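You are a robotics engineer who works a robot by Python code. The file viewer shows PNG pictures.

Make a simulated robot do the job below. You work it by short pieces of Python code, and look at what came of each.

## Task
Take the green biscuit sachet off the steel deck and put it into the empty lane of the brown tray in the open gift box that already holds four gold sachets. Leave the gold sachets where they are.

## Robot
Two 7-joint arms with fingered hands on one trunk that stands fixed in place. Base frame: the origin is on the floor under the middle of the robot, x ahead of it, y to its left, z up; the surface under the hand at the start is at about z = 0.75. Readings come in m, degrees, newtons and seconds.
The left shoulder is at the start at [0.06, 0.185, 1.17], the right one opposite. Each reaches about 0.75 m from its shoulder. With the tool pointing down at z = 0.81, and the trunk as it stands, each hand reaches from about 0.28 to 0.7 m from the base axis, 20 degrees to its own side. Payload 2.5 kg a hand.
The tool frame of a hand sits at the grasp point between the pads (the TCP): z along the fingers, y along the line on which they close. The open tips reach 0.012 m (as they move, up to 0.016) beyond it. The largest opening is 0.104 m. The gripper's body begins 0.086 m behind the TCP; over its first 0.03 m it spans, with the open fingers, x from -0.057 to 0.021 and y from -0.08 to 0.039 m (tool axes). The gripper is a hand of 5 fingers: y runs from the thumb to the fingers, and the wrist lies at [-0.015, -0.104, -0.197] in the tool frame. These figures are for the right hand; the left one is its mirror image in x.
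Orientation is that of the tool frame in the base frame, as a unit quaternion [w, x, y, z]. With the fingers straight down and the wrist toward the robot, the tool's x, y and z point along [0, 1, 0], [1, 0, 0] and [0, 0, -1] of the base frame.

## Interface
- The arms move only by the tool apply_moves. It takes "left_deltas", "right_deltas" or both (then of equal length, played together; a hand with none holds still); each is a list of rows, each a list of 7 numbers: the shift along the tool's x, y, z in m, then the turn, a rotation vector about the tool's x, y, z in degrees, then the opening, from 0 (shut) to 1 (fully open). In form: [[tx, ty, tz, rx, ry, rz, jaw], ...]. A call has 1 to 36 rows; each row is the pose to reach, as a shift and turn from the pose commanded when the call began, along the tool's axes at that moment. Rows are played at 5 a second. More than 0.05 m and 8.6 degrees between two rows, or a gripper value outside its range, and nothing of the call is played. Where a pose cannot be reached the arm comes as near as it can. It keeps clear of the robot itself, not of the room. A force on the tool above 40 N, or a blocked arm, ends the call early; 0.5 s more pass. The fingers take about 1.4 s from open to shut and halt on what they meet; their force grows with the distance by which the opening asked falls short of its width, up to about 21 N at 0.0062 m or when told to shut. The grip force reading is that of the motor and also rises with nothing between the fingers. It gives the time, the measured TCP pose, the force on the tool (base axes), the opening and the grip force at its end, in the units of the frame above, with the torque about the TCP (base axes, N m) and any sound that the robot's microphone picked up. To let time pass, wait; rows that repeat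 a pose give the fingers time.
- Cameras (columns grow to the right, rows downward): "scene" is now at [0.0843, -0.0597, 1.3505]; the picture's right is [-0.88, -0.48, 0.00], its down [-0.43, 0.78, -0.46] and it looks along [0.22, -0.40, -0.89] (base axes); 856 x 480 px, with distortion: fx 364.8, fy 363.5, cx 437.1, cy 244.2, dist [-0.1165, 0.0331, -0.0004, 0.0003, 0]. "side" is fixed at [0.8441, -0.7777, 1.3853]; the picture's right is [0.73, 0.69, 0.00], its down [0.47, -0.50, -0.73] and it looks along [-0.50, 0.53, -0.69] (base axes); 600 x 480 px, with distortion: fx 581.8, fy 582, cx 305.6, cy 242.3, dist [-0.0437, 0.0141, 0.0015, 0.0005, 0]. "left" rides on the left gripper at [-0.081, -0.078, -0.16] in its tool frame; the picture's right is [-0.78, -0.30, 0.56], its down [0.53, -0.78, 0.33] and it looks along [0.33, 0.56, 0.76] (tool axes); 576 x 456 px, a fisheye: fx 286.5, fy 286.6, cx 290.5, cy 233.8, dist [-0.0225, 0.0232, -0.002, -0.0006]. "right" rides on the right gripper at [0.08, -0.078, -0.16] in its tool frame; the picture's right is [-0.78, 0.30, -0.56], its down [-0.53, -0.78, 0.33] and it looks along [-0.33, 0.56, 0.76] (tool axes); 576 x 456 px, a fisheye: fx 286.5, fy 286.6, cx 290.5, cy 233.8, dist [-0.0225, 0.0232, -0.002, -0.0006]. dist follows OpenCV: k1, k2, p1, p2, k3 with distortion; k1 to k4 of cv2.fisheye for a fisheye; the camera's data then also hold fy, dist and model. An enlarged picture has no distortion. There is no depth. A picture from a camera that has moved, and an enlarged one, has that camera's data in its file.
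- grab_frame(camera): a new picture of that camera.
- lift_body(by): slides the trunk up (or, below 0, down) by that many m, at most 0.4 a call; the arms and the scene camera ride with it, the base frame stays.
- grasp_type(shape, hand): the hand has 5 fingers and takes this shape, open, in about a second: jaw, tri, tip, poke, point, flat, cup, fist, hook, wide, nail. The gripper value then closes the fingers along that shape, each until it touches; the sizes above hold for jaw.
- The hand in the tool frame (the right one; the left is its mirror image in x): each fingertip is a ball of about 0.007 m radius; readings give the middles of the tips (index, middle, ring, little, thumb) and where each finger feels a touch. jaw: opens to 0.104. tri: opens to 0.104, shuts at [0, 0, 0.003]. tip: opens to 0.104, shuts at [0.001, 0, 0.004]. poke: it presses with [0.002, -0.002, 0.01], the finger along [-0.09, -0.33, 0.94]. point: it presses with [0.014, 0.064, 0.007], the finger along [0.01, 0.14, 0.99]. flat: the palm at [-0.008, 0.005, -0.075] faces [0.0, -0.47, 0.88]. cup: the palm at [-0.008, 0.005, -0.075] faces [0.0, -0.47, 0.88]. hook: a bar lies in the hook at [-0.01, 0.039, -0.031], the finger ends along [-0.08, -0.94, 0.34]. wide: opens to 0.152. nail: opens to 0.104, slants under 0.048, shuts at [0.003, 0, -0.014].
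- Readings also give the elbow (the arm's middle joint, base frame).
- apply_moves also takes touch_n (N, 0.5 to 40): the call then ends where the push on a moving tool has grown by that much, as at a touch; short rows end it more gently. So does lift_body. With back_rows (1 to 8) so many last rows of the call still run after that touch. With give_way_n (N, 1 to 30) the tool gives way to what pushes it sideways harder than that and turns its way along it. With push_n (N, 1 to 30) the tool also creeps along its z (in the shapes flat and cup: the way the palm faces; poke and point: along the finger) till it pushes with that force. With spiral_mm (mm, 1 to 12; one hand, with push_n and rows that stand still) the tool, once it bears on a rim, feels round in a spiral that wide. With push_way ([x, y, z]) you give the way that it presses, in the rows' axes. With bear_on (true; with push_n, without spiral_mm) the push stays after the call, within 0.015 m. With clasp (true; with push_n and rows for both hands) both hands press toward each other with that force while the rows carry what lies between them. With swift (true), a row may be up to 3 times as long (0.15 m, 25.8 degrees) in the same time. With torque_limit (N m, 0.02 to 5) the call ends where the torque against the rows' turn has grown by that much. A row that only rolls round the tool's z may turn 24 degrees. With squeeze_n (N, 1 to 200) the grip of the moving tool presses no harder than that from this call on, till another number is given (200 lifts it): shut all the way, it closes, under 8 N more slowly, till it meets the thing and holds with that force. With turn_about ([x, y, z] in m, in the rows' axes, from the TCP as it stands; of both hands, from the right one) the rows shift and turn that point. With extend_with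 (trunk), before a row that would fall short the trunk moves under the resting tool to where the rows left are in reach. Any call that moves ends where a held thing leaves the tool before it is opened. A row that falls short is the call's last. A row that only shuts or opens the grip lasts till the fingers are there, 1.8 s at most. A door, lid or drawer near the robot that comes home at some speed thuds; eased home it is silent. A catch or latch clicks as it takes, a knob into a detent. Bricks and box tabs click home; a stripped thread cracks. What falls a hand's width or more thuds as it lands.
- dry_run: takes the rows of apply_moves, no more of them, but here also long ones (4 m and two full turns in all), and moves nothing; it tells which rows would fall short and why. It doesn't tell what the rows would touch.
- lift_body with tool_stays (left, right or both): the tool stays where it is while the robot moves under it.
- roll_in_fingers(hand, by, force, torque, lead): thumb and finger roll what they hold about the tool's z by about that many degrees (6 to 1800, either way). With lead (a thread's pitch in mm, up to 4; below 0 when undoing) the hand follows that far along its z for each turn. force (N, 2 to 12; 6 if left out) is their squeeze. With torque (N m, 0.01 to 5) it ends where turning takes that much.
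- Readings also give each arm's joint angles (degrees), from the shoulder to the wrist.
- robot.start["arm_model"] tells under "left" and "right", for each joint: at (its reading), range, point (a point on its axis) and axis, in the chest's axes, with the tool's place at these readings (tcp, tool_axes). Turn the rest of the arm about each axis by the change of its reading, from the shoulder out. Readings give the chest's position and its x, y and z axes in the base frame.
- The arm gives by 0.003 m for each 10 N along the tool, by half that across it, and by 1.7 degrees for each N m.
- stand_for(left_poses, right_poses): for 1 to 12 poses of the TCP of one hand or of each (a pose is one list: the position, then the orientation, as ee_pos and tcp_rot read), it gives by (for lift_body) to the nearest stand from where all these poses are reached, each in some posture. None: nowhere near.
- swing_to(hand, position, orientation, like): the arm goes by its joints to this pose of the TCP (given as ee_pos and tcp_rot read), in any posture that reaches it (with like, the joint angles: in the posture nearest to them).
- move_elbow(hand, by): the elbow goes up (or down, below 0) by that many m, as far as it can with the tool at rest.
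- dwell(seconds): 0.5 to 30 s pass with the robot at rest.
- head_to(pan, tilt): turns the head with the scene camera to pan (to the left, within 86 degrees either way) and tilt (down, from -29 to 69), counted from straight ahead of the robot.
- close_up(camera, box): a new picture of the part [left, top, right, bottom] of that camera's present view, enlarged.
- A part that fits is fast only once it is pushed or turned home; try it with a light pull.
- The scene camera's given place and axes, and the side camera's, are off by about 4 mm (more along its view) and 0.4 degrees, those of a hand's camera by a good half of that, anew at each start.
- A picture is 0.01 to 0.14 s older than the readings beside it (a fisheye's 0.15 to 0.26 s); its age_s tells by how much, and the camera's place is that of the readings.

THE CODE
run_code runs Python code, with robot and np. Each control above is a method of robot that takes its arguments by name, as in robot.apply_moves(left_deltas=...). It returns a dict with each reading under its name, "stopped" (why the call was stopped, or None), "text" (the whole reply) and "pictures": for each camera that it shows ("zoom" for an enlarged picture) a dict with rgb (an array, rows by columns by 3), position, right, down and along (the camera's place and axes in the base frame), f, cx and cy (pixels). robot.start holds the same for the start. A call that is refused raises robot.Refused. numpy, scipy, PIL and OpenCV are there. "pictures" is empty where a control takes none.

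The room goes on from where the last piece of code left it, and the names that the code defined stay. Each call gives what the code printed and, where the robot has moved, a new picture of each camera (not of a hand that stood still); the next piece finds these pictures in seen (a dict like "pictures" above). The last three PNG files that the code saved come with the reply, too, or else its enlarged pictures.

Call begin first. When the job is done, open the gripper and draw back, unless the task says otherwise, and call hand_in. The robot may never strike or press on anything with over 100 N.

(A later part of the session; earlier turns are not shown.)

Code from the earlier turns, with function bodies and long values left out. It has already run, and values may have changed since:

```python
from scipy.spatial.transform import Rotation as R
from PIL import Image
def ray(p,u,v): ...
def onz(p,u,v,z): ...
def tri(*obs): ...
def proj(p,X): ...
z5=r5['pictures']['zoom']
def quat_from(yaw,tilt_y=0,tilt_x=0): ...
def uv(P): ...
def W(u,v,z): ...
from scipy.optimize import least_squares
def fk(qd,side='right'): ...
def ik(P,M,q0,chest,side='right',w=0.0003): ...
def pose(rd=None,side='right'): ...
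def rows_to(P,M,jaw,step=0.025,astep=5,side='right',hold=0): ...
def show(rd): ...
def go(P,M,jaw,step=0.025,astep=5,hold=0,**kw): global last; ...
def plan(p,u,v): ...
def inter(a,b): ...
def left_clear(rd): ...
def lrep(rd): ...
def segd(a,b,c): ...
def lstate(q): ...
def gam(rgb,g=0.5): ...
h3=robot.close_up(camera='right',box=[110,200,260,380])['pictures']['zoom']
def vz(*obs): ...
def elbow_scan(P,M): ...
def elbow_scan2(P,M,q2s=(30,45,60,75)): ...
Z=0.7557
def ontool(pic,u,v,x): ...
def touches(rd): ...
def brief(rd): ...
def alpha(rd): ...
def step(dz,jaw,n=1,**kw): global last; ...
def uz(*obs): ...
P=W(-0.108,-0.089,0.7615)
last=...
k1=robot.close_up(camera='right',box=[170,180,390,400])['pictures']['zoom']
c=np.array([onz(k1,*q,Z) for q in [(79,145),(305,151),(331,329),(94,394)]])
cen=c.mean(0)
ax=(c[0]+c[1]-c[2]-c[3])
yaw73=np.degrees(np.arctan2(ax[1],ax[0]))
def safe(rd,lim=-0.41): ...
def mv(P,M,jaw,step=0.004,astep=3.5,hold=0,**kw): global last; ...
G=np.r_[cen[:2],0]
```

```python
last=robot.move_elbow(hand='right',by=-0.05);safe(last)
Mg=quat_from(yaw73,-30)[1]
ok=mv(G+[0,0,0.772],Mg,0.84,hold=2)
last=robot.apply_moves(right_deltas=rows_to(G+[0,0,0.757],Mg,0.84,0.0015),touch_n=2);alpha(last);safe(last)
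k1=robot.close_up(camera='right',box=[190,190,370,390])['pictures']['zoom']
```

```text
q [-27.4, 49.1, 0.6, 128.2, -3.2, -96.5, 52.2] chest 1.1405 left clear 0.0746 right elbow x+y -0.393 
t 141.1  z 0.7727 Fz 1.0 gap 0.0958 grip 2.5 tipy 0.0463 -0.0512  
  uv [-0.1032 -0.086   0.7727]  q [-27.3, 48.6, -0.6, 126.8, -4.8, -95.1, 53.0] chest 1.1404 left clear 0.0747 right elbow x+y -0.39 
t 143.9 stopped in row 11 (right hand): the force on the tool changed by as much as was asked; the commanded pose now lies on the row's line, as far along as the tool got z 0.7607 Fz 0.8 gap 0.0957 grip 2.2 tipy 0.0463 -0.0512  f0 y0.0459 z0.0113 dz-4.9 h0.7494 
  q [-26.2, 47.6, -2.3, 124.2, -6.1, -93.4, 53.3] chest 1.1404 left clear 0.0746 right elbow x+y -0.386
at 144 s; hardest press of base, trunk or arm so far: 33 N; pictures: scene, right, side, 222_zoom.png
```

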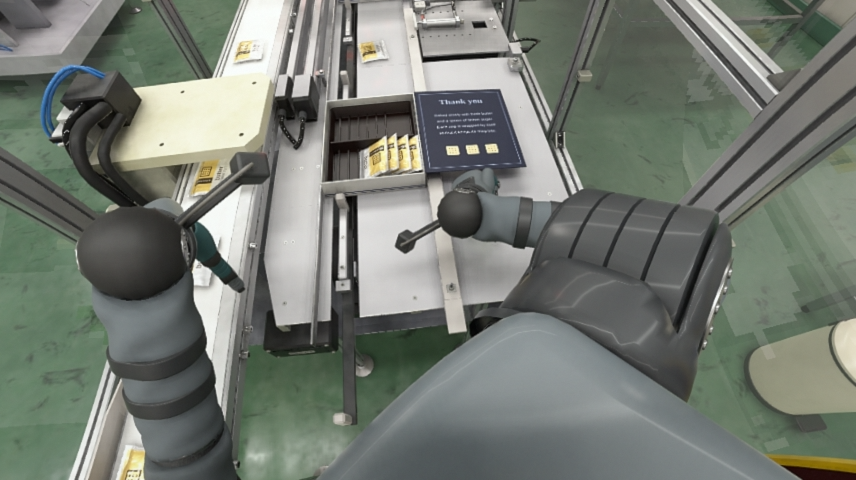

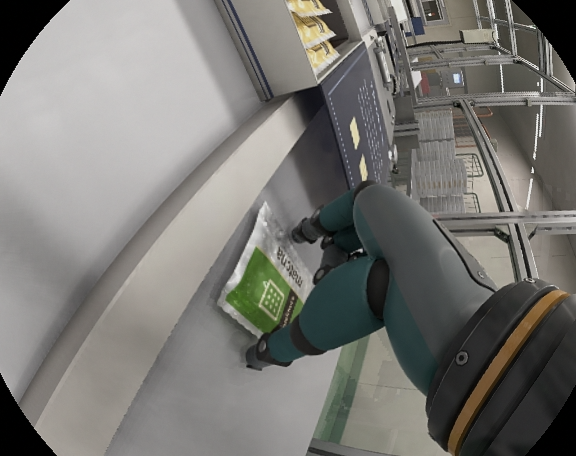

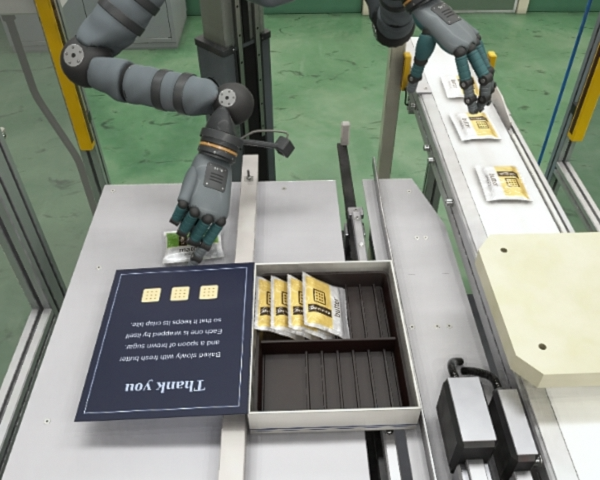

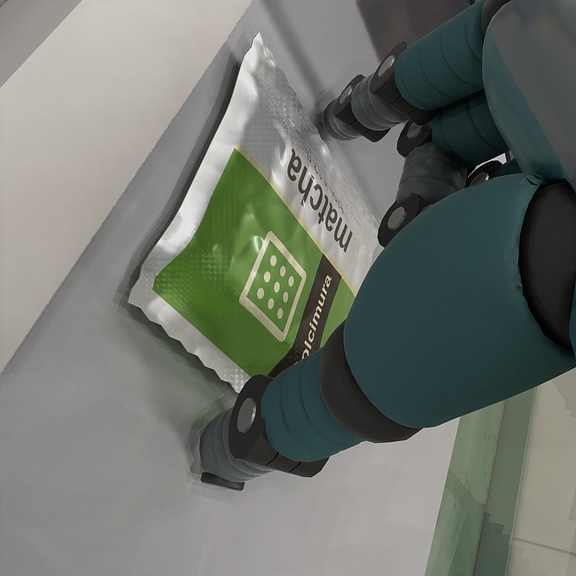

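```python
Mg=quat_from(yaw73,-30,-0.7)[1]
last=robot.apply_moves(right_deltas=rows_to(G+Mg[:,1]*[1,1,0]*0.002+[0,0,0.7585],Mg,0.84,0.0015,hold=1));alpha(last)
last=robot.apply_moves(right_deltas=[[0,0,0,0,0,0,j] for j in (0.8,0.74,0.68,0.6,0.5,0.5,0.5)],squeeze_n=8);alpha(last)
for i in range(6):
    step(0.0012,0.5)
    if last['stopped']: break
k1=robot.close_up(camera='right',box=[190,190,370,390])['pictures']['zoom']
```

```text
t 144.5  z 0.7594 Fz 5.5 gap 0.0956 grip 1.9 tipy 0.0471 -0.0508  f0 y0.0500 z0.0101 dz-3.7 h0.7496 f4 y-0.0557 z0.0105 dz-6.5 h0.7483 
t 146.1  z 0.7608 Fz 6.1 gap 0.0939 grip 8.1 tipy 0.0389 -0.0458  f0 y0.0401 z0.0112 dz-4.2 h0.7507 f4 y-0.0489 z0.0101 dz-4.9 h0.7517 
t 146.4  z 0.7608 Fz 7.1 gap 0.0939 grip 7.9 tipy 0.0389 -0.0458  f0 y0.0409 z0.0111 dz-4.1 h0.7508 f4 y-0.0493 z0.0099 dz-4.7 h0.7516 
t 146.8  z 0.7616 Fz 5.6 gap 0.0943 grip 8.0 tipy 0.0387 -0.0453  f0 y0.0407 z0.0115 dz-4.9 h0.7511 f4 y-0.0485 z0.0098 dz-4.7 h0.7520 
t 147.2  z 0.762 Fz 2.9 gap 0.0958 grip 7.5 tipy 0.0387 -0.045  f0 y0.0363 z0.0096 dz-3.0 h0.7534 f4 y-0.0443 z0.0088 dz-4.4 h0.7538 
t 147.6  z 0.7628 Fz 2.3 gap 0.0938 grip 7.5 tipy 0.0376 -0.045  f0 y0.0325 z0.0084 dz-1.4 h0.7555 f4 y-0.0439 z0.0090 dz-4.2 h0.7540 
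t 148.3  z 0.7623 Fz 0.4 gap 0.0922 grip 8.2 tipy 0.0391 -0.0439  f0 y0.0321 z0.0084 dz-0.8 h0.7545 f4 y-0.0389 z0.0046 dz+0.4 h0.7580 
t 149.0  z 0.7653 Fz 0.9 gap 0.0946 grip 8.1 tipy 0.0372 -0.0428  f0 y0.0328 z0.0112 dz-3.7 h0.7543 f4 y-0.0368 z0.0052 dz-1.0 h0.7610
at 149 s; hardest press of base, trunk or arm so far: 33 N; pictures: scene, right, side, 232_zoom.png
```

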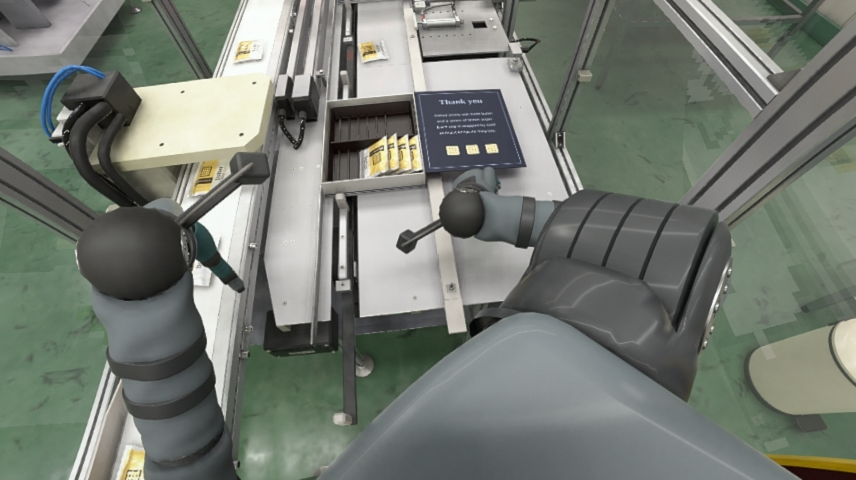

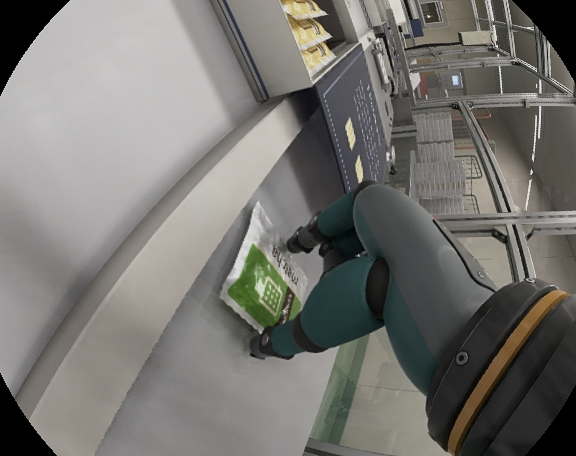

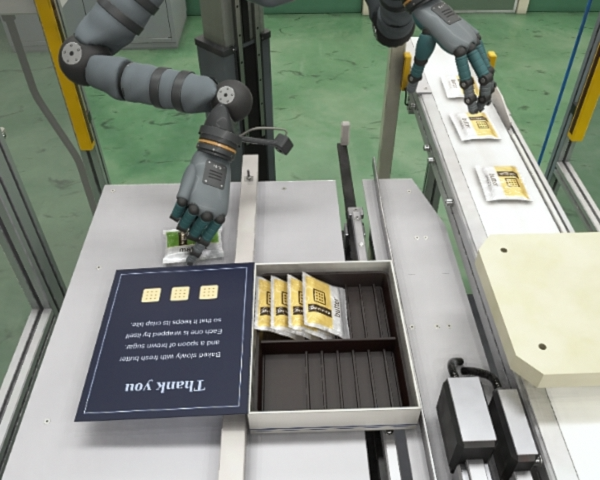

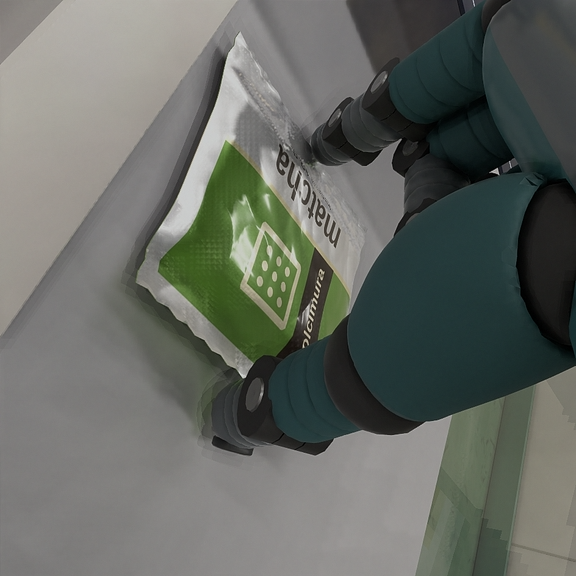

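```python
step(-0.003,0.5,2)
last=robot.dwell(seconds=1.5);alpha(last)
last=robot.dwell(seconds=1.5);alpha(last);print(last['right_fingertips'])
k1=robot.close_up(camera='right',box=[190,190,370,390])['pictures']['zoom']
k2=robot.close_up(camera='side',box=[140,195,250,280])['pictures']['zoom']
```

```text
t 149.9  z 0.7621 Fz 0.3 gap 0.096 grip 6.2 tipy 0.0409 -0.0458  f0 y0.0402 z0.0122 dz-5.3 h0.7505 f4 y-0.0437 z0.0086 dz-3.7 h0.7530 
t 151.4  z 0.7622 Fz 1.5 gap 0.0954 grip 8.2 tipy 0.0403 -0.0456  f0 y0.0362 z0.0078 dz-0.4 h0.7543 f4 y-0.0395 z0.0081 dz-3.5 h0.7550 
t 152.9  z 0.7623 Fz 1.2 gap 0.0935 grip 8.3 tipy 0.0398 -0.0441  f0 y0.0343 z0.0084 dz-1.1 h0.7544 f4 y-0.0440 z0.0087 dz-4.3 h0.7540 
[[0.0011, 0.0398, 0.0073], [-0.0089, -0.0021, -0.0584], [-0.0249, -0.0044, -0.0652], [-0.0366, -0.0061, -0.0702], [-0.0004, -0.0441, 0.0044]]
at 153 s; hardest press of base, trunk or arm so far: 33 N; pictures: scene, side, 237_zoom.png, 238_zoom.png
```

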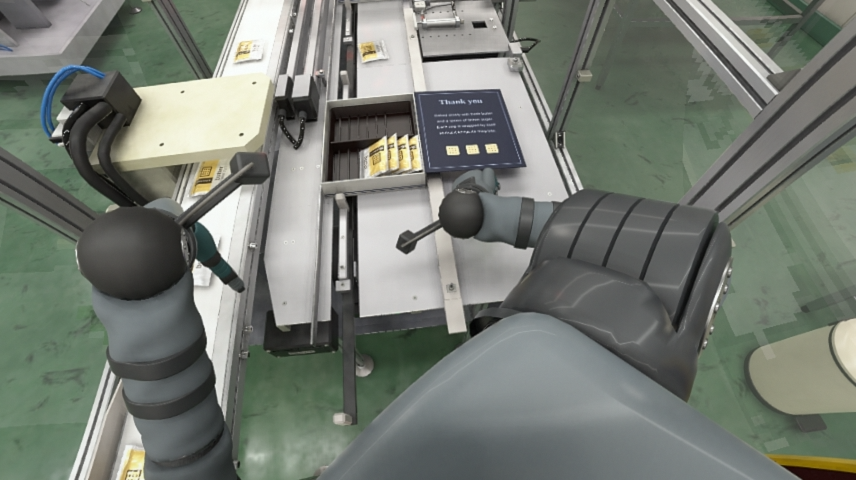

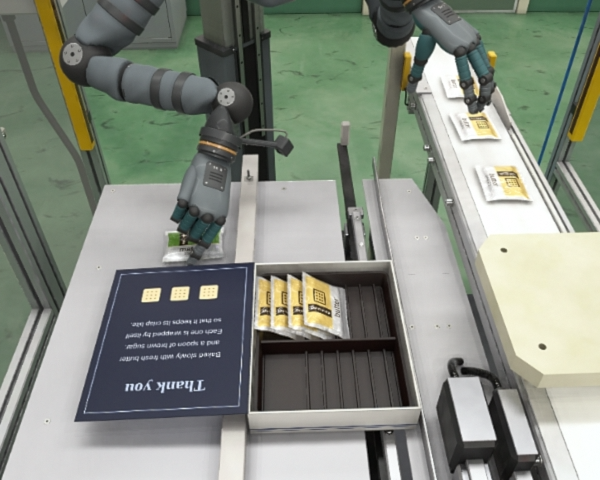

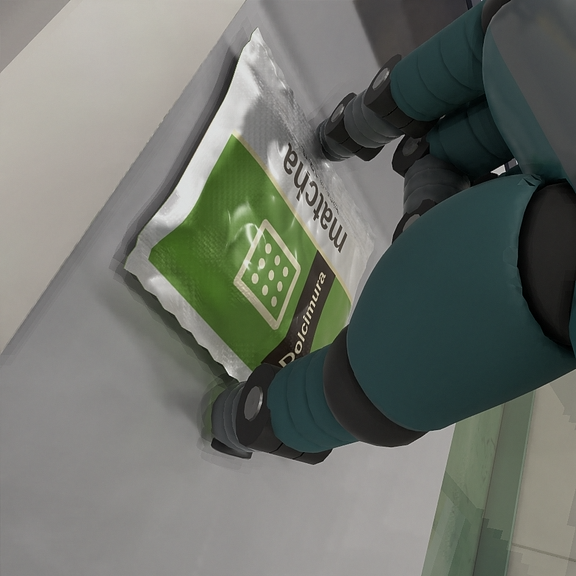

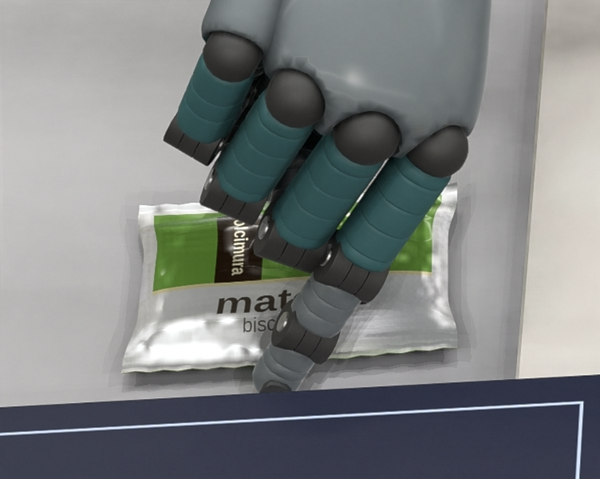

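```python
last=robot.apply_moves(right_deltas=[[0,0,0,0,0,0,0.0]]*3,squeeze_n=14);alpha(last);print(last['right_fingertips'])
last=robot.dwell(seconds=1.0);alpha(last)
last=robot.dwell(seconds=1.0);alpha(last);print(last['right_fingertips'])
k1=robot.close_up(camera='right',box=[190,190,370,390])['pictures']['zoom']
k2=robot.close_up(camera='side',box=[140,195,250,280])['pictures']['zoom']
```

```text
t 153.6  z 0.7618 Fz 2.7 gap 0.0941 grip 13.6 tipy 0.0352 -0.0432  f0 y0.0299 z0.0083 dz-2.2 h0.7546 f4 y-0.0387 z0.0076 dz-3.1 h0.7542 
[[0.0002, 0.0352, 0.0061], [-0.0093, -0.0035, -0.0593], [-0.0249, -0.0044, -0.0652], [-0.0366, -0.0061, -0.0702], [-0.0014, -0.0432, 0.0045]]
t 154.6  z 0.7618 Fz 2.5 gap 0.0929 grip 14.4 tipy 0.0334 -0.0399  f0 y0.0292 z0.0069 dz+0.1 h0.7552 f4 y-0.0368 z0.0083 dz-3.5 h0.7541 
t 155.6  z 0.7621 Fz 2.9 gap 0.094 grip 14.3 tipy 0.0334 -0.0404  f0 y0.0283 z0.0056 dz+1.4 h0.7568 f4 y-0.0369 z0.0091 dz-2.7 h0.7538 
[[-0.0001, 0.0334, 0.007], [-0.0093, -0.0035, -0.0593], [-0.0249, -0.0044, -0.0652], [-0.0366, -0.0061, -0.0702], [-0.0016, -0.0404, 0.0064]]
at 156 s; hardest press of base, trunk or arm so far: 33 N; pictures: scene, side, 243_zoom.png, 244_zoom.png
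```

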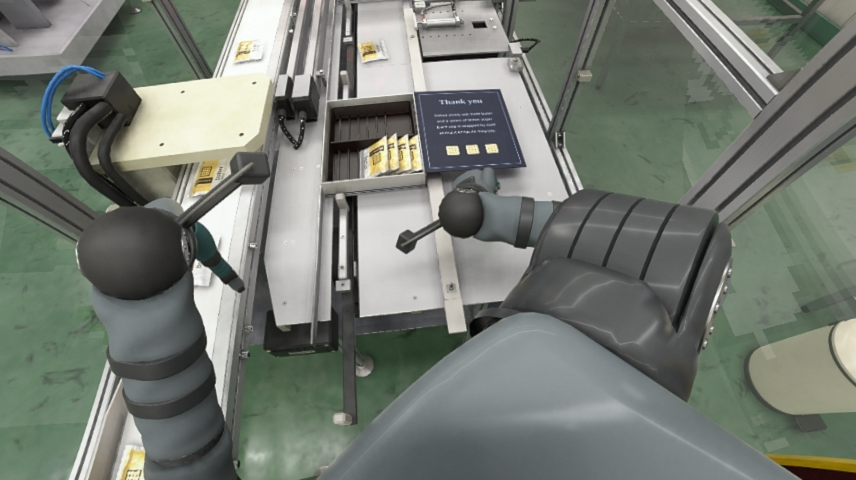

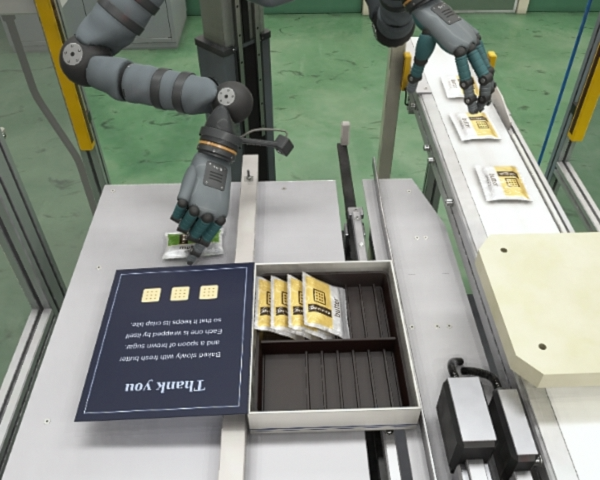

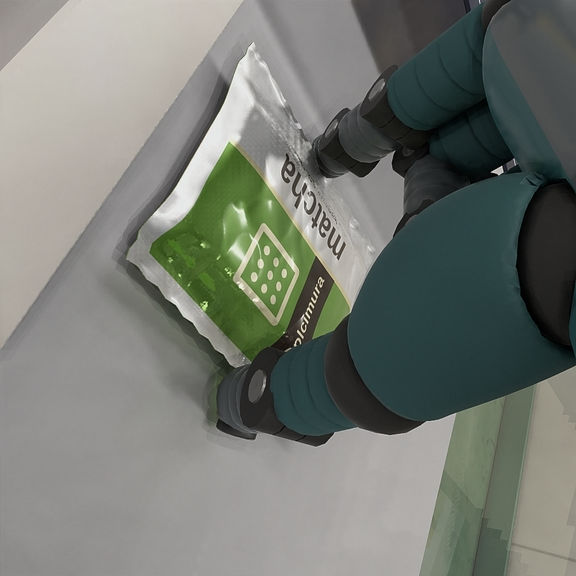

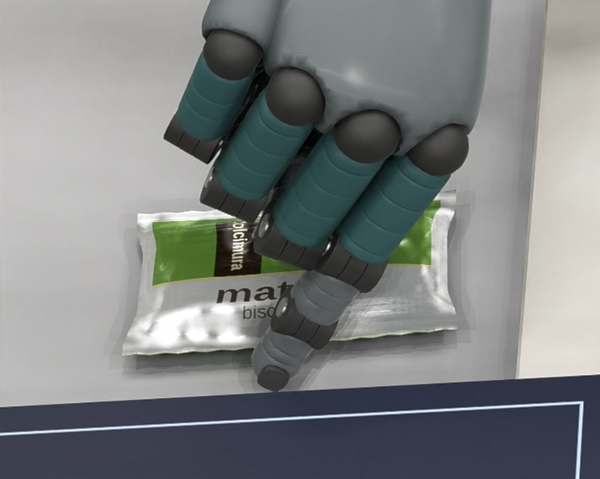

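```python
for i in range(3):
    step(0.0015,0.0)
    if last['stopped']: break
for i in range(2):
    last=robot.dwell(seconds=1.0);alpha(last)
print(last['right_fingertips'])
k1=robot.close_up(camera='right',box=[190,190,370,390])['pictures']['zoom']
k2=robot.close_up(camera='side',box=[140,195,250,280])['pictures']['zoom']
```

```text
t 156.3  z 0.7656 Fz 5.9 gap 0.0427 grip 12.4 tipy 0.0315 -0.0372  f0 y0.0267 z0.0037 dz+4.4 h0.7620 f4 y-0.0344 z0.0103 dz-4.3 h0.7555 
t 157.0  z 0.7674 Fz 8.2 gap 0.0238 grip 13.8 tipy 0.0114 -0.0166  f0 y0.0253 z-0.0264 dz+28.1 h0.7885 f1 y0.0269 z-0.0250 dz-34.1 h0.7917 f4 y-0.0148 z0.0048 dz-2.7 h0.7643 
t 157.4  z 0.7692 Fz 8.1 gap 0.0226 grip 13.9 tipy 0.01 -0.0174  f0 y0.0252 z-0.0268 dz+29.1 h0.7911 f1 y0.0279 z-0.0254 dz-33.7 h0.7944 f4 y-0.0138 z0.0056 dz-5.0 h0.7657 
t 158.4  z 0.7697 Fz 7.9 gap 0.022 grip 13.7 tipy 0.01 -0.0166  f0 y0.0249 z-0.0255 dz+27.8 h0.7906 f1 y0.0260 z-0.0245 dz-34.6 h0.7940 f4 y-0.0142 z0.0058 dz-5.5 h0.7655 
t 159.4  z 0.7699 Fz 8.9 gap 0.0215 grip 14.1 tipy 0.0115 -0.0166  f0 y0.0245 z-0.0270 dz+28.7 h0.7923 f1 y0.0270 z-0.0250 dz-34.1 h0.7946 f4 y-0.0137 z0.0060 dz-5.7 h0.7651 
[[0.0021, 0.0115, 0.0017], [-0.0094, -0.0021, -0.0591], [-0.0249, -0.0044, -0.0652], [-0.0366, -0.0061, -0.0702], [-0.0036, -0.0166, 0.0003]]
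at 159 s; hardest press of base, trunk or arm so far: 33 N; pictures: scene, right, side, 251_zoom.png, 252_zoom.png
```

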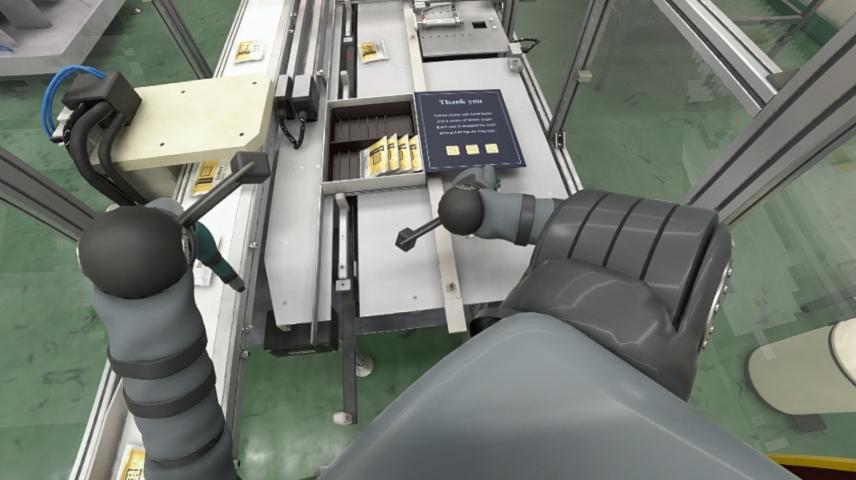

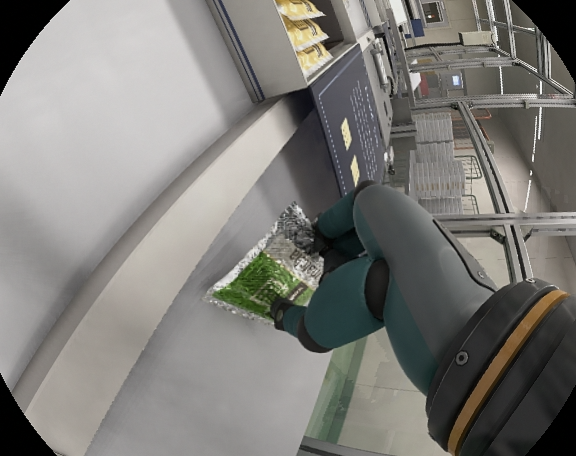

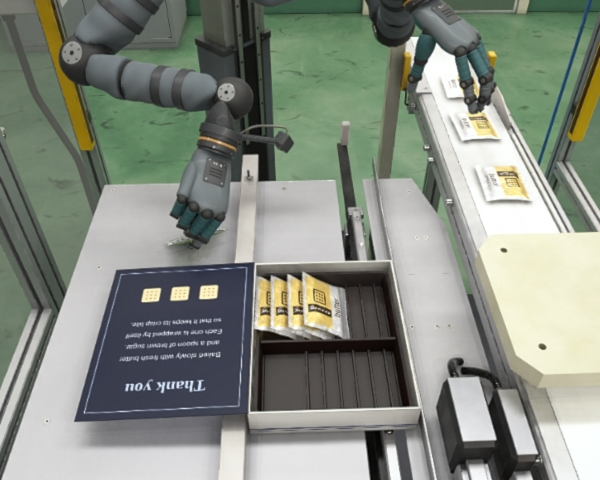

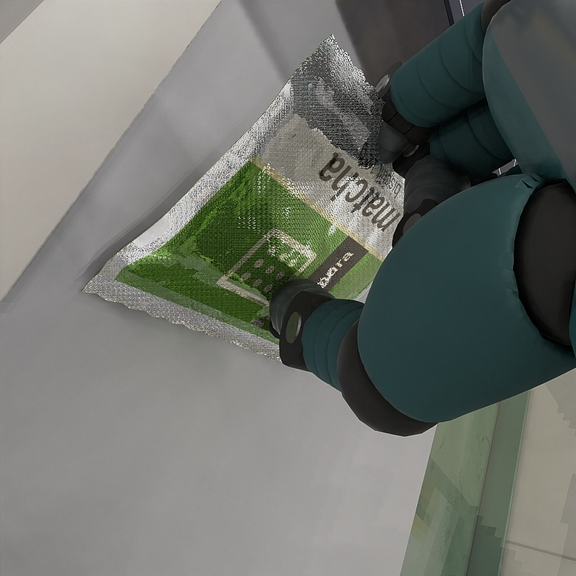

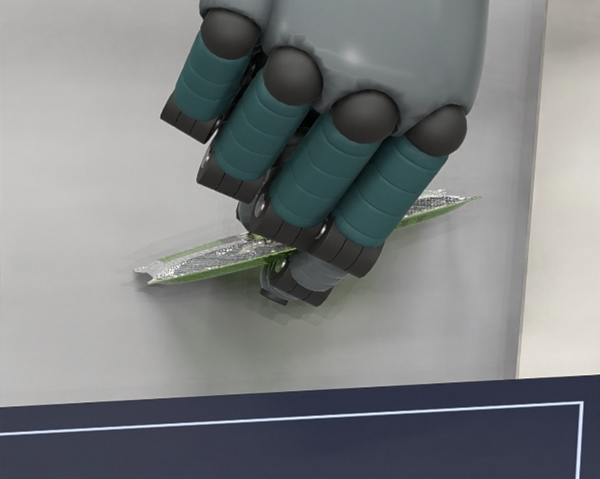

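```python
step(0.004,0.0,2,squeeze_n=8)
for i in range(6):
    if last['stopped']: break
    step(0.005,0.0,2)
print(last['right_fingertips']);safe(last)
k1=robot.close_up(camera='right',box=[190,180,380,390])['pictures']['zoom']
k2=robot.close_up(camera='side',box=[140,185,250,280])['pictures']['zoom']
```

```text
t 160.2  z 0.7701 Fz 5.1 gap 0.0229 grip 8.7 tipy 0.0129 -0.0146  f0 y0.0264 z-0.0272 dz+29.8 h0.7925 f1 y0.0269 z-0.0255 dz-33.6 h0.7953 f4 y-0.0121 z0.0046 dz-4.0 h0.7648 
t 161.1  z 0.7751 Fz 2.0 gap 0.0199 grip 5.5 tipy 0.0126 -0.0137  f0 y0.0250 z-0.0249 dz+27.9 h0.7954 f1 y0.0274 z-0.0271 dz-32.4 h0.8014 f4 y-0.0120 z0.0054 dz-3.7 h0.7684 
t 161.8  z 0.7815 Fz -0.5 gap 0.0187 grip 5.3 tipy 0.0126 -0.0143  f0 y0.0233 z-0.0196 dz+22.6 h0.7983 f1 y0.0267 z-0.0260 dz-33.6 h0.8071 f4 y-0.0098 z0.0052 dz-3.3 h0.7756 
t 162.7  z 0.7858 Fz -0.4 gap 0.0188 grip 5.6 tipy 0.0126 -0.0141  f0 y0.0100 z0.0003 dz+2.7 h0.7866 f1 y0.0275 z-0.0272 dz-32.4 h0.8125 f4 y-0.0102 z0.0053 dz-3.7 h0.7804 
t 163.5  z 0.7889 Fz -0.5 gap 0.0131 grip 5.6 tipy 0.0123 -0.0144  f0 y0.0202 z-0.0177 dz+21.4 h0.8047 f1 y0.0277 z-0.0275 dz-32.1 h0.8159 f4 y-0.0099 z0.0045 dz-2.4 h0.7848 
t 164.3  z 0.7949 Fz -0.4 gap 0.0157 grip 5.5 tipy 0.0111 -0.0144  f0 y0.0066 z0.0005 dz+2.0 h0.7950 f1 y0.0256 z-0.0263 dz-33.3 h0.8208 f4 y-0.0100 z0.0047 dz-2.6 h0.7909 
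t 165.2  z 0.7999 Fz 0.2 gap 0.0158 grip 5.5 tipy 0.0107 -0.0132  f0 y0.0076 z0.0011 dz+2.1 h0.7996 f1 y0.0273 z-0.0267 dz-32.9 h0.8262 f4 y-0.0109 z0.0050 dz-2.6 h0.7957 
[[0.0017, 0.0107, 0.0032], [-0.0083, -0.0035, -0.0596], [-0.0249, -0.0044, -0.0652], [-0.0366, -0.0061, -0.0702], [-0.0025, -0.0132, 0.0024]]
  q [-28.3, 50.0, 4.1, 131.2, -1.7, -98.4, 50.3] chest 1.1398 left clear 0.0733 right elbow x+y -0.399
at 165 s; hardest press of base, trunk or arm so far: 33 N; pictures: scene, right, side, 261_zoom.png, 262_zoom.png
```

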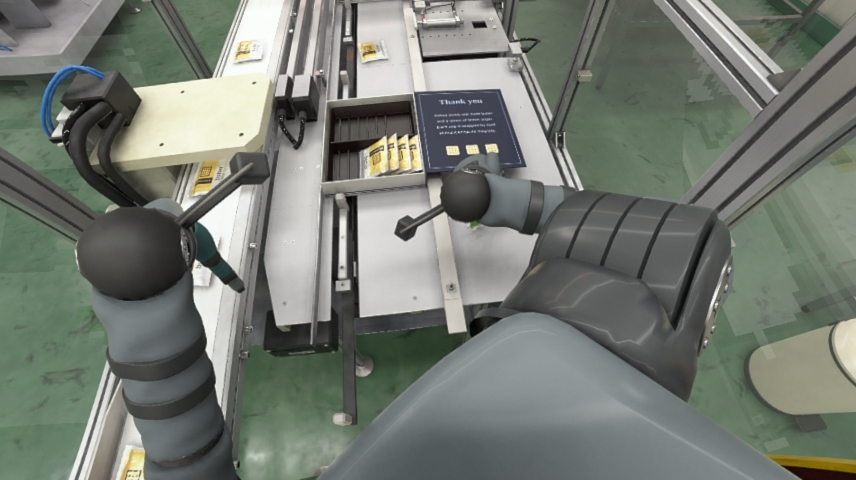

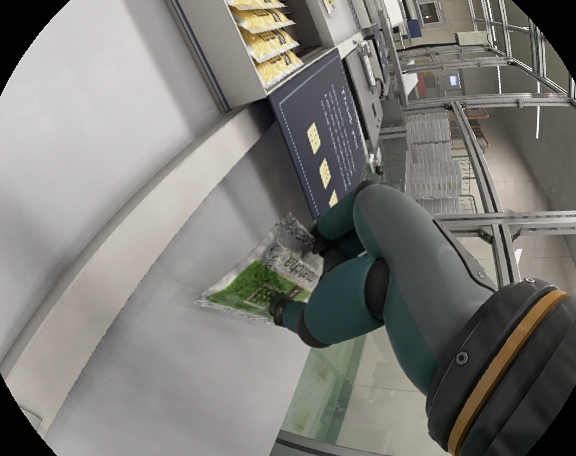

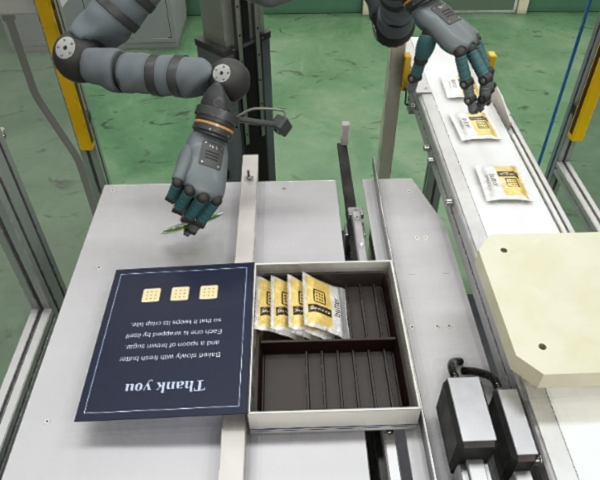

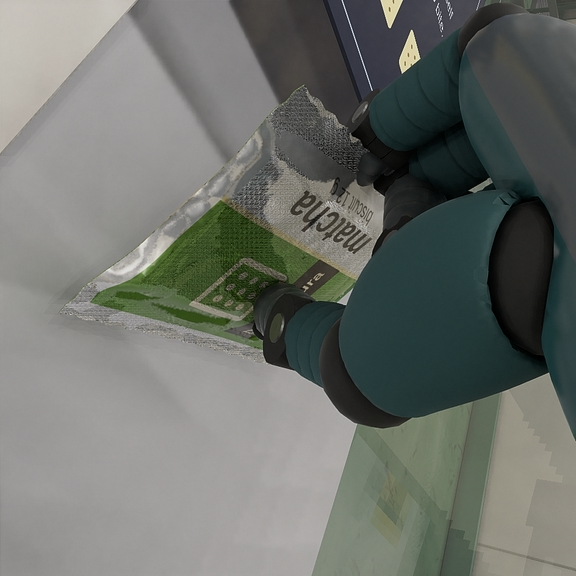

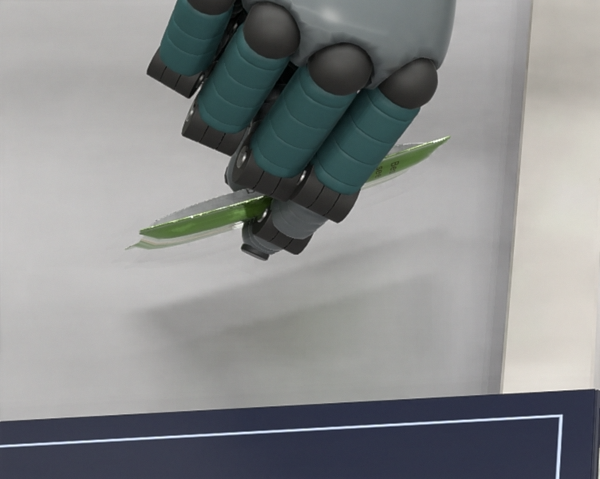

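```python
last=robot.dwell(seconds=4);alpha(last)
k1b=robot.close_up(camera='right',box=[190,180,380,390])['pictures']['zoom']
k2b=robot.close_up(camera='side',box=[150,195,235,250])['pictures']['zoom']
k3b=robot.close_up(camera='scene',box=[440,190,520,250])['pictures']['zoom']
```

```text
t 169.2  z 0.8002 Fz -0.2 gap 0.0158 grip 6.0 tipy 0.0107 -0.0132  f0 y0.0086 z0.0007 dz+2.5 h0.8001 f1 y0.0271 z-0.0265 dz-33.1 h0.8264 f4 y-0.0094 z0.0046 dz-2.2 h0.7961
at 169 s; hardest press of base, trunk or arm so far: 33 N; pictures: scene, side, 265_zoom.png, 266_zoom.png, 267_zoom.png
```

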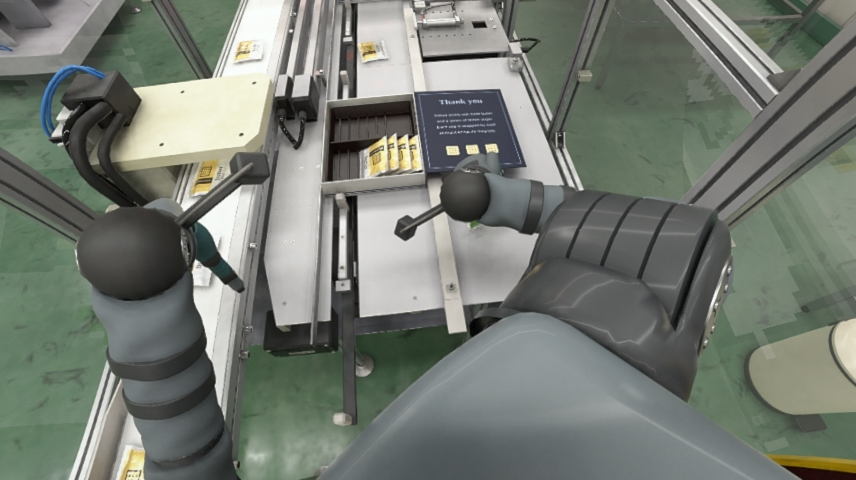

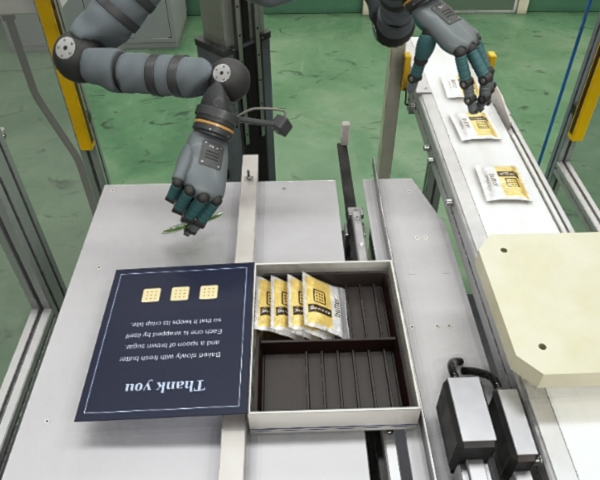

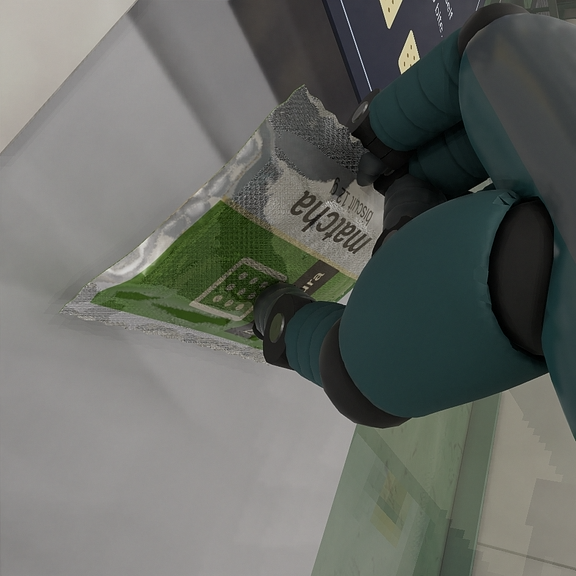

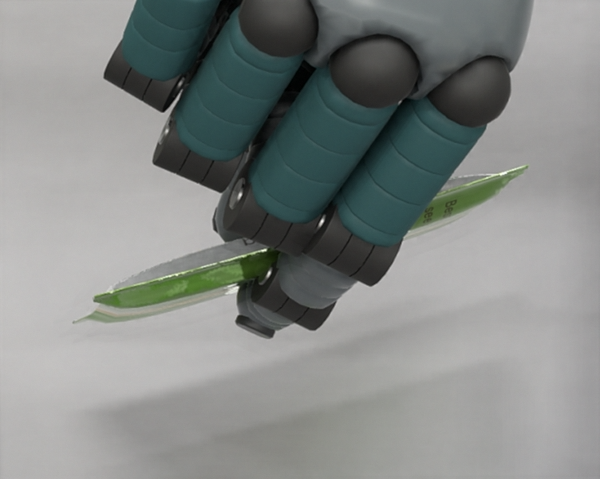

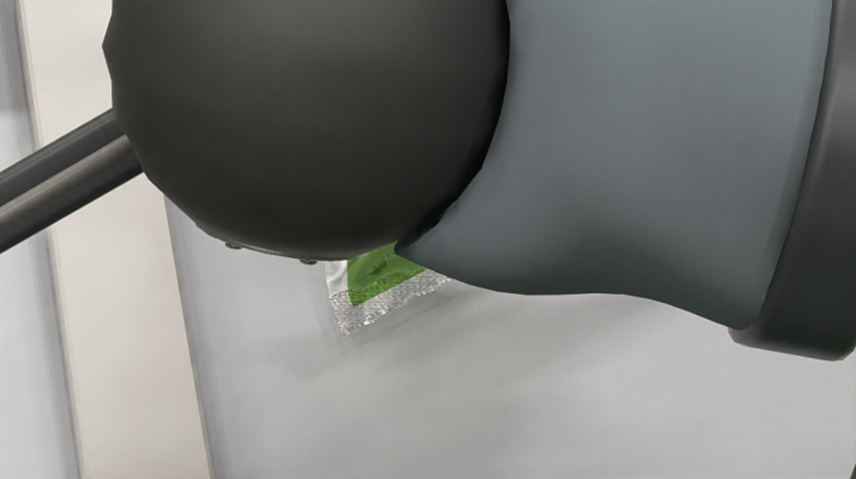

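```python
LOC=np.array([[0.047,-0.036,0],[0.047,0.036,0],[-0.047,-0.036,0],[-0.047,0.036,0]])  # A,B,C,D
def fit_sachet(obs,lines=(),x0=None):
    p,M=pose()
    def corners(x): return p+(R.from_rotvec(x[3:]).apply(LOC)+x[:3])@M.T
    def f(x):
        C=corners(x);r=[]
        for pic,i,u,v in obs:
            o,d=ray(pic,u,v);e=(C[i]-o);r+=list(e-d*(e@d))
        for pic,i,j,u,v in lines:
            o,d=ray(pic,u,v);n=np.cross(d,C[j]-C[i]);n/=np.linalg.norm(n);r.append(n@(C[i]-o))
        return np.array(r)*1000
    s=least_squares(f,x0);C=corners(s.x)
    print('res',np.round(s.fun,1));return s.x,C
x0=np.r_[0,0,0,(R.from_euler('x',-45,degrees=True)*R.from_euler('y',20,degrees=True)).as_rotvec()]
xs,C=fit_sachet([(k1b,0,61,312),(k3b,0,344,335),(k1b,1,304,85),(k2b,1,527,167),(k2b,3,95,298),(k2b,2,73,322)],[(k1b,0,2,260,360),(k1b,1,3,350,132)],x0)
p,M=pose();CT=(C-p)@M
print('tool corners\n',CT.round(4));print('base uv',[uv(c) for c in C]);print('centre',xs[:3].round(4))
Rs=R.from_rotvec(xs[3:]).as_matrix();print('sachet axes in tool',Rs.T.round(3))
print(last['right_touch'],last['right_fingertips'])
```

```text
res [ 0.8 -0.1 -0.1 -0.4 -1.   0.4  0.2  0.3 -0.5 -0.3  0.4  0.6  0.1 -0.4
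 -0.3  0.1  0.6  0.2  0.1  0.5]
tool corners
 [[ 0.0503 -0.0402 -0.0021]
 [ 0.037   0.0107 -0.0512]
 [-0.0265 -0.0144  0.0455]
 [-0.0399  0.0365 -0.0036]]
base uv [array([-0.0649, -0.1281,  0.7767]), array([-0.0453, -0.0796,  0.8261]), array([-0.1511, -0.0907,  0.774 ]), array([-0.1315, -0.0421,  0.8235])]
centre [ 0.0052 -0.0019 -0.0029]
sachet axes in tool [[ 0.817 -0.274 -0.507]
 [-0.185  0.708 -0.682]
 [ 0.546  0.651  0.528]]
[[-0.001, 0.0086, 0.0007], [-0.0063, 0.0271, -0.0265], None, None, [0.0002, -0.0094, 0.0046]] [[0.0017, 0.0107, 0.0032], [-0.0083, -0.0035, -0.0596], [-0.0249, -0.0044, -0.0652], [-0.0366, -0.0061, -0.0702], [-0.0025, -0.0132, 0.0024]]
at 169 s; hardest press of base, trunk or arm so far: 33 N; pictures: none, as the robot has not moved
```

```python
def held(rd):
    t=rd.get('right_touch');return t is not None and t[0] is not None and t[4] is not None and rd['right_grip_force']>3
way=[([0.285,-0.405,0.845],-40,-28),([0.36,-0.42,0.868],-32,-28),([0.44,-0.44,0.868],-12,-30),([0.52,-0.455,0.868],10,-30),(W(0.095,0.176,0.862),29,-30)]
for Pn,yaw,tilt in way:
    if not (mv(Pn,quat_from(yaw,tilt,-0.7)[1],0.0,0.01,2.5) and held(last)): print('halt');break
p,M=pose();print([uv(p+M@c) for c in CT])
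k1=robot.close_up(camera='right',box=[100,140,380,400])['pictures']['zoom']
k2=robot.close_up(camera='side',box=[245,265,425,435])['pictures']['zoom']
```

```text
t 170.7  z 0.8461 Fz 0.1 gap 0.0158 grip 5.9 tipy 0.0107 -0.0132  f0 y0.0083 z0.0011 dz+2.1 h0.8458 f1 y0.0274 z-0.0264 dz-33.2 h0.8727 f4 y-0.0106 z0.0053 dz-2.9 h0.8415 
  uv [-0.0764 -0.0762  0.8461]  q [-15.7, 51.1, 2.9, 134.9, 4.3, -110.5, 48.0] chest 1.1394 left clear 0.0732 right elbow x+y -0.362 
t 172.8  z 0.8687 Fz -0.1 gap 0.0158 grip 5.2 tipy 0.0107 -0.0132  f0 y0.0085 z0.0012 dz+2.0 h0.8686 f1 y0.0268 z-0.0267 dz-32.9 h0.8954 f4 y-0.0102 z0.0053 dz-2.9 h0.8639 
  uv [-0.0345 -0.0096  0.8687]  q [3.3, 52.9, -4.1, 122.4, 9.3, -105.2, 37.1] chest 1.1393 left clear 0.0729 right elbow x+y -0.313 
t 175.0  z 0.8661 Fz -0.3 gap 0.0162 grip 5.8 tipy 0.0103 -0.0145  f0 y0.0079 z0.0000 dz+2.9 h0.8667 f1 y0.0272 z-0.0264 dz-33.2 h0.8925 f4 y-0.0102 z0.0052 dz-4.0 h0.8612 
  uv [0.0071 0.0573 0.8661]  q [11.1, 55.4, -8.2, 109.1, 16.8, -83.1, 19.4] chest 1.1393 left clear 0.0729 right elbow x+y -0.301 
t 177.2  z 0.8692 Fz -0.5 gap 0.0153 grip 5.3 tipy 0.0121 -0.0124  f0 y0.0095 z0.0001 dz+2.9 h0.8698 f1 y0.0270 z-0.0274 dz-32.2 h0.8965 f4 y-0.0099 z0.0055 dz-4.0 h0.8644 
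  uv [0.0548 0.1252 0.8692]  q [24.8, 55.2, -14.5, 89.1, 32.7, -61.7, -9.3] chest 1.1393 left clear 0.073 right elbow x+y -0.258 
t 179.7  z 0.8602 Fz -0.4 gap 0.0153 grip 5.6 tipy 0.0121 -0.0124  f0 y0.0088 z-0.0007 dz+3.7 h0.8613 f1 y0.0267 z-0.0273 dz-32.3 h0.8868 f4 y-0.0101 z0.0045 dz-3.0 h0.8560 
  uv [0.0936 0.1756 0.8602]  q [41.9, 48.9, -20.8, 62.1, 54.2, -51.5, -48.8] chest 1.1394 left clear 0.0745 right elbow x+y -0.187 
[array([0.0674, 0.1217, 0.8364]), array([0.1194, 0.123 , 0.8862]), array([0.0674, 0.2157, 0.8339]), array([0.1194, 0.217 , 0.8837])]
at 180 s; hardest press of base, trunk or arm so far: 33 N; pictures: scene, right, side, 279_zoom.png, 280_zoom.png
```

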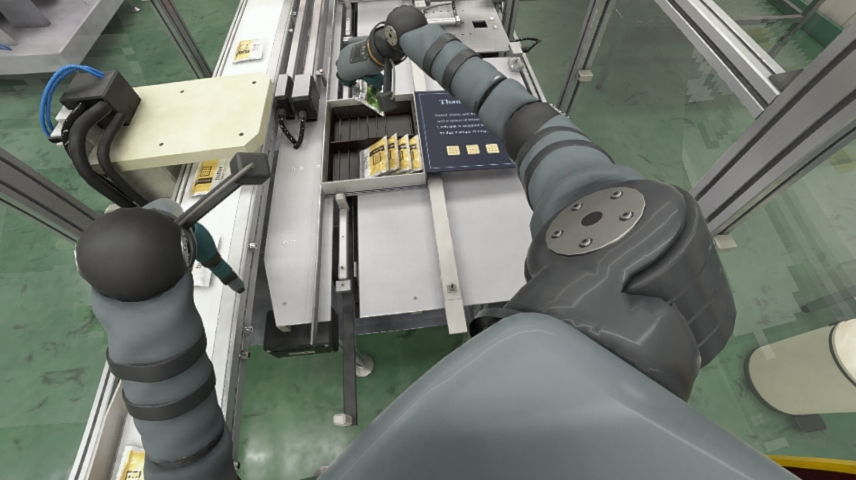

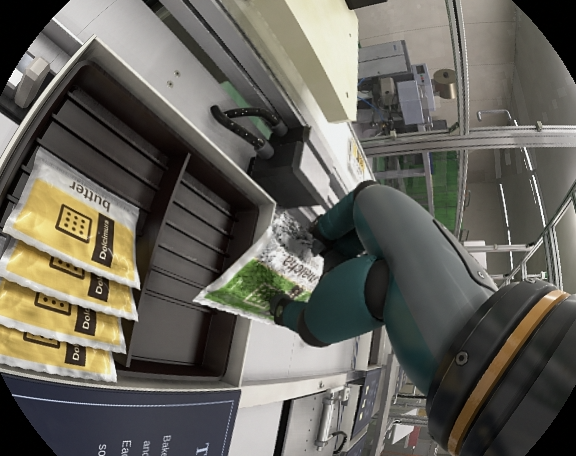

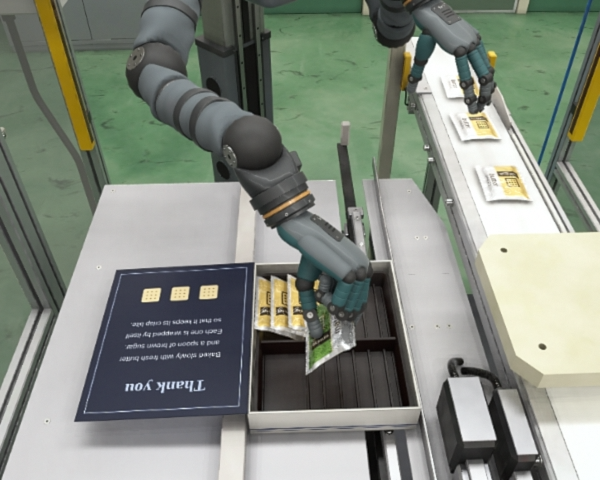

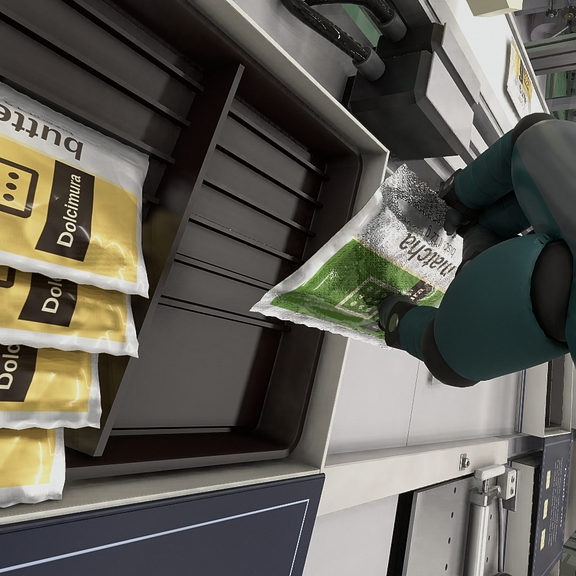

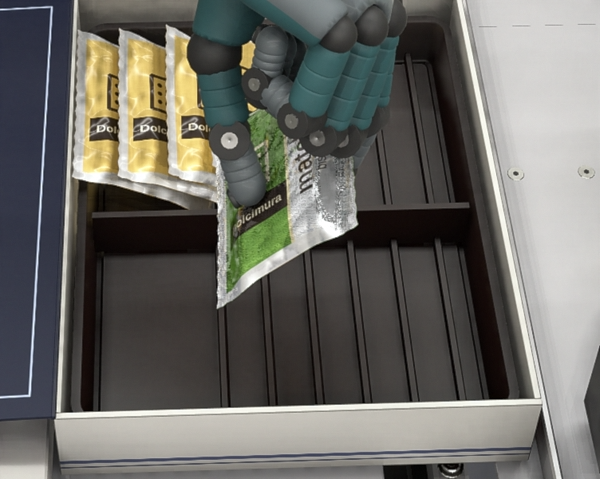

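```python
xs,C=fit_sachet([(k1,0,250,310),(k1,1,404,163),(k2,2,218,307),(k2,3,357,223)],[(k1,0,2,380,345),(k2,0,2,218,175),(k2,1,3,354,160)],xs)
p,M=pose();CT=(C-p)@M;print(CT.round(4));print([uv(c) for c in C])
print('div top far edge +u',vz((k1,244,66),(k2,469,208)),' -u',vz((k1,102,456),(k2,93,217)))
print('div foot',[uv(onz(k2,250,249,z)) for z in (0.752,0.755)])
for nm,q in [('far foot',(260,425)),('far foot',(283,335)),('rib end',(291,328)),('rib end',(311,234))]: print(nm,[uv(onz(k1,*q,z)) for z in (0.752,0.755,0.758)])
print('rim inner',[uv(onz(k1,306,400,z)) for z in (0.776,0.78,0.784)])
print('box far corner',uv(tri((k1,389,150),(k2,542,399))[0]),uv(tri((k1,323,474),(k2,56,418))[0]))
print('far foot 2 views',vz((k1,260,425),(h3,560/2,728/2),(z5,890/2,718/2)))
print('near wall foot of gold lane',[uv(onz(k2,415,61,z)) for z in (0.752,0.755,0.758)], 'end walls',uv(onz(k2,102,300,0.754)),uv(onz(k2,468,300,0.754)))
Image.fromarray(gam(k1['rgb'])).resize((1152,1152),Image.BICUBIC).save('a.png')
```

```text
res [ 0.6  0.2  0.3 -0.3 -0.2 -0.4  0.1  0.8  0.4  0.5  0.1 -0.2  0.4  0.
  0.7]
[[ 0.052  -0.0389 -0.0009]
 [ 0.0401  0.0113 -0.0512]
 [-0.0282 -0.015   0.0419]
 [-0.04    0.0352 -0.0083]]
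[array([0.0689, 0.1212, 0.8346]), array([0.1207, 0.1206, 0.8845]), array([0.0669, 0.2151, 0.8379]), array([0.1187, 0.2145, 0.8878])]
div top far edge +u (array([0.1242, 0.776 ]), array([-0.,  0.]))  -u (array([0.1247, 0.7769]), array([0., 0.]))
div foot [array([0.0841, 0.1268, 0.752 ]), array([0.084 , 0.1289, 0.755 ])]
far foot [array([0.015 , 0.2271, 0.752 ]), array([0.0156, 0.2239, 0.755 ]), array([0.0162, 0.2207, 0.758 ])]
far foot [array([0.0658, 0.2265, 0.752 ]), array([0.0657, 0.2233, 0.755 ]), array([0.0656, 0.2202, 0.758 ])]
rib end [array([0.0709, 0.2319, 0.752 ]), array([0.0707, 0.2287, 0.755 ]), array([0.0705, 0.2254, 0.758 ])]
rib end [array([0.1325, 0.2278, 0.752 ]), array([0.1314, 0.2247, 0.755 ]), array([0.1303, 0.2215, 0.758 ])]
rim inner [array([0.0328, 0.2333, 0.776 ]), array([0.0334, 0.2283, 0.78  ]), array([0.0339, 0.2234, 0.784 ])]
box far corner [0.197  0.2353 0.7956] [-1.000e-04  2.377e-01  7.954e-01]
far foot 2 views (array([0.2218, 0.7568]), array([ 0.0001, -0.0003,  0.0002]))
near wall foot of gold lane [array([0.1758, 0.0103, 0.752 ]), array([0.1753, 0.0131, 0.755 ]), array([0.1747, 0.0158, 0.758 ])] end walls [0.0152 0.1543 0.754 ] [0.1821 0.1594 0.754 ]
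at 180 s; hardest press of base, trunk or arm so far: 33 N; pictures: a.png
```

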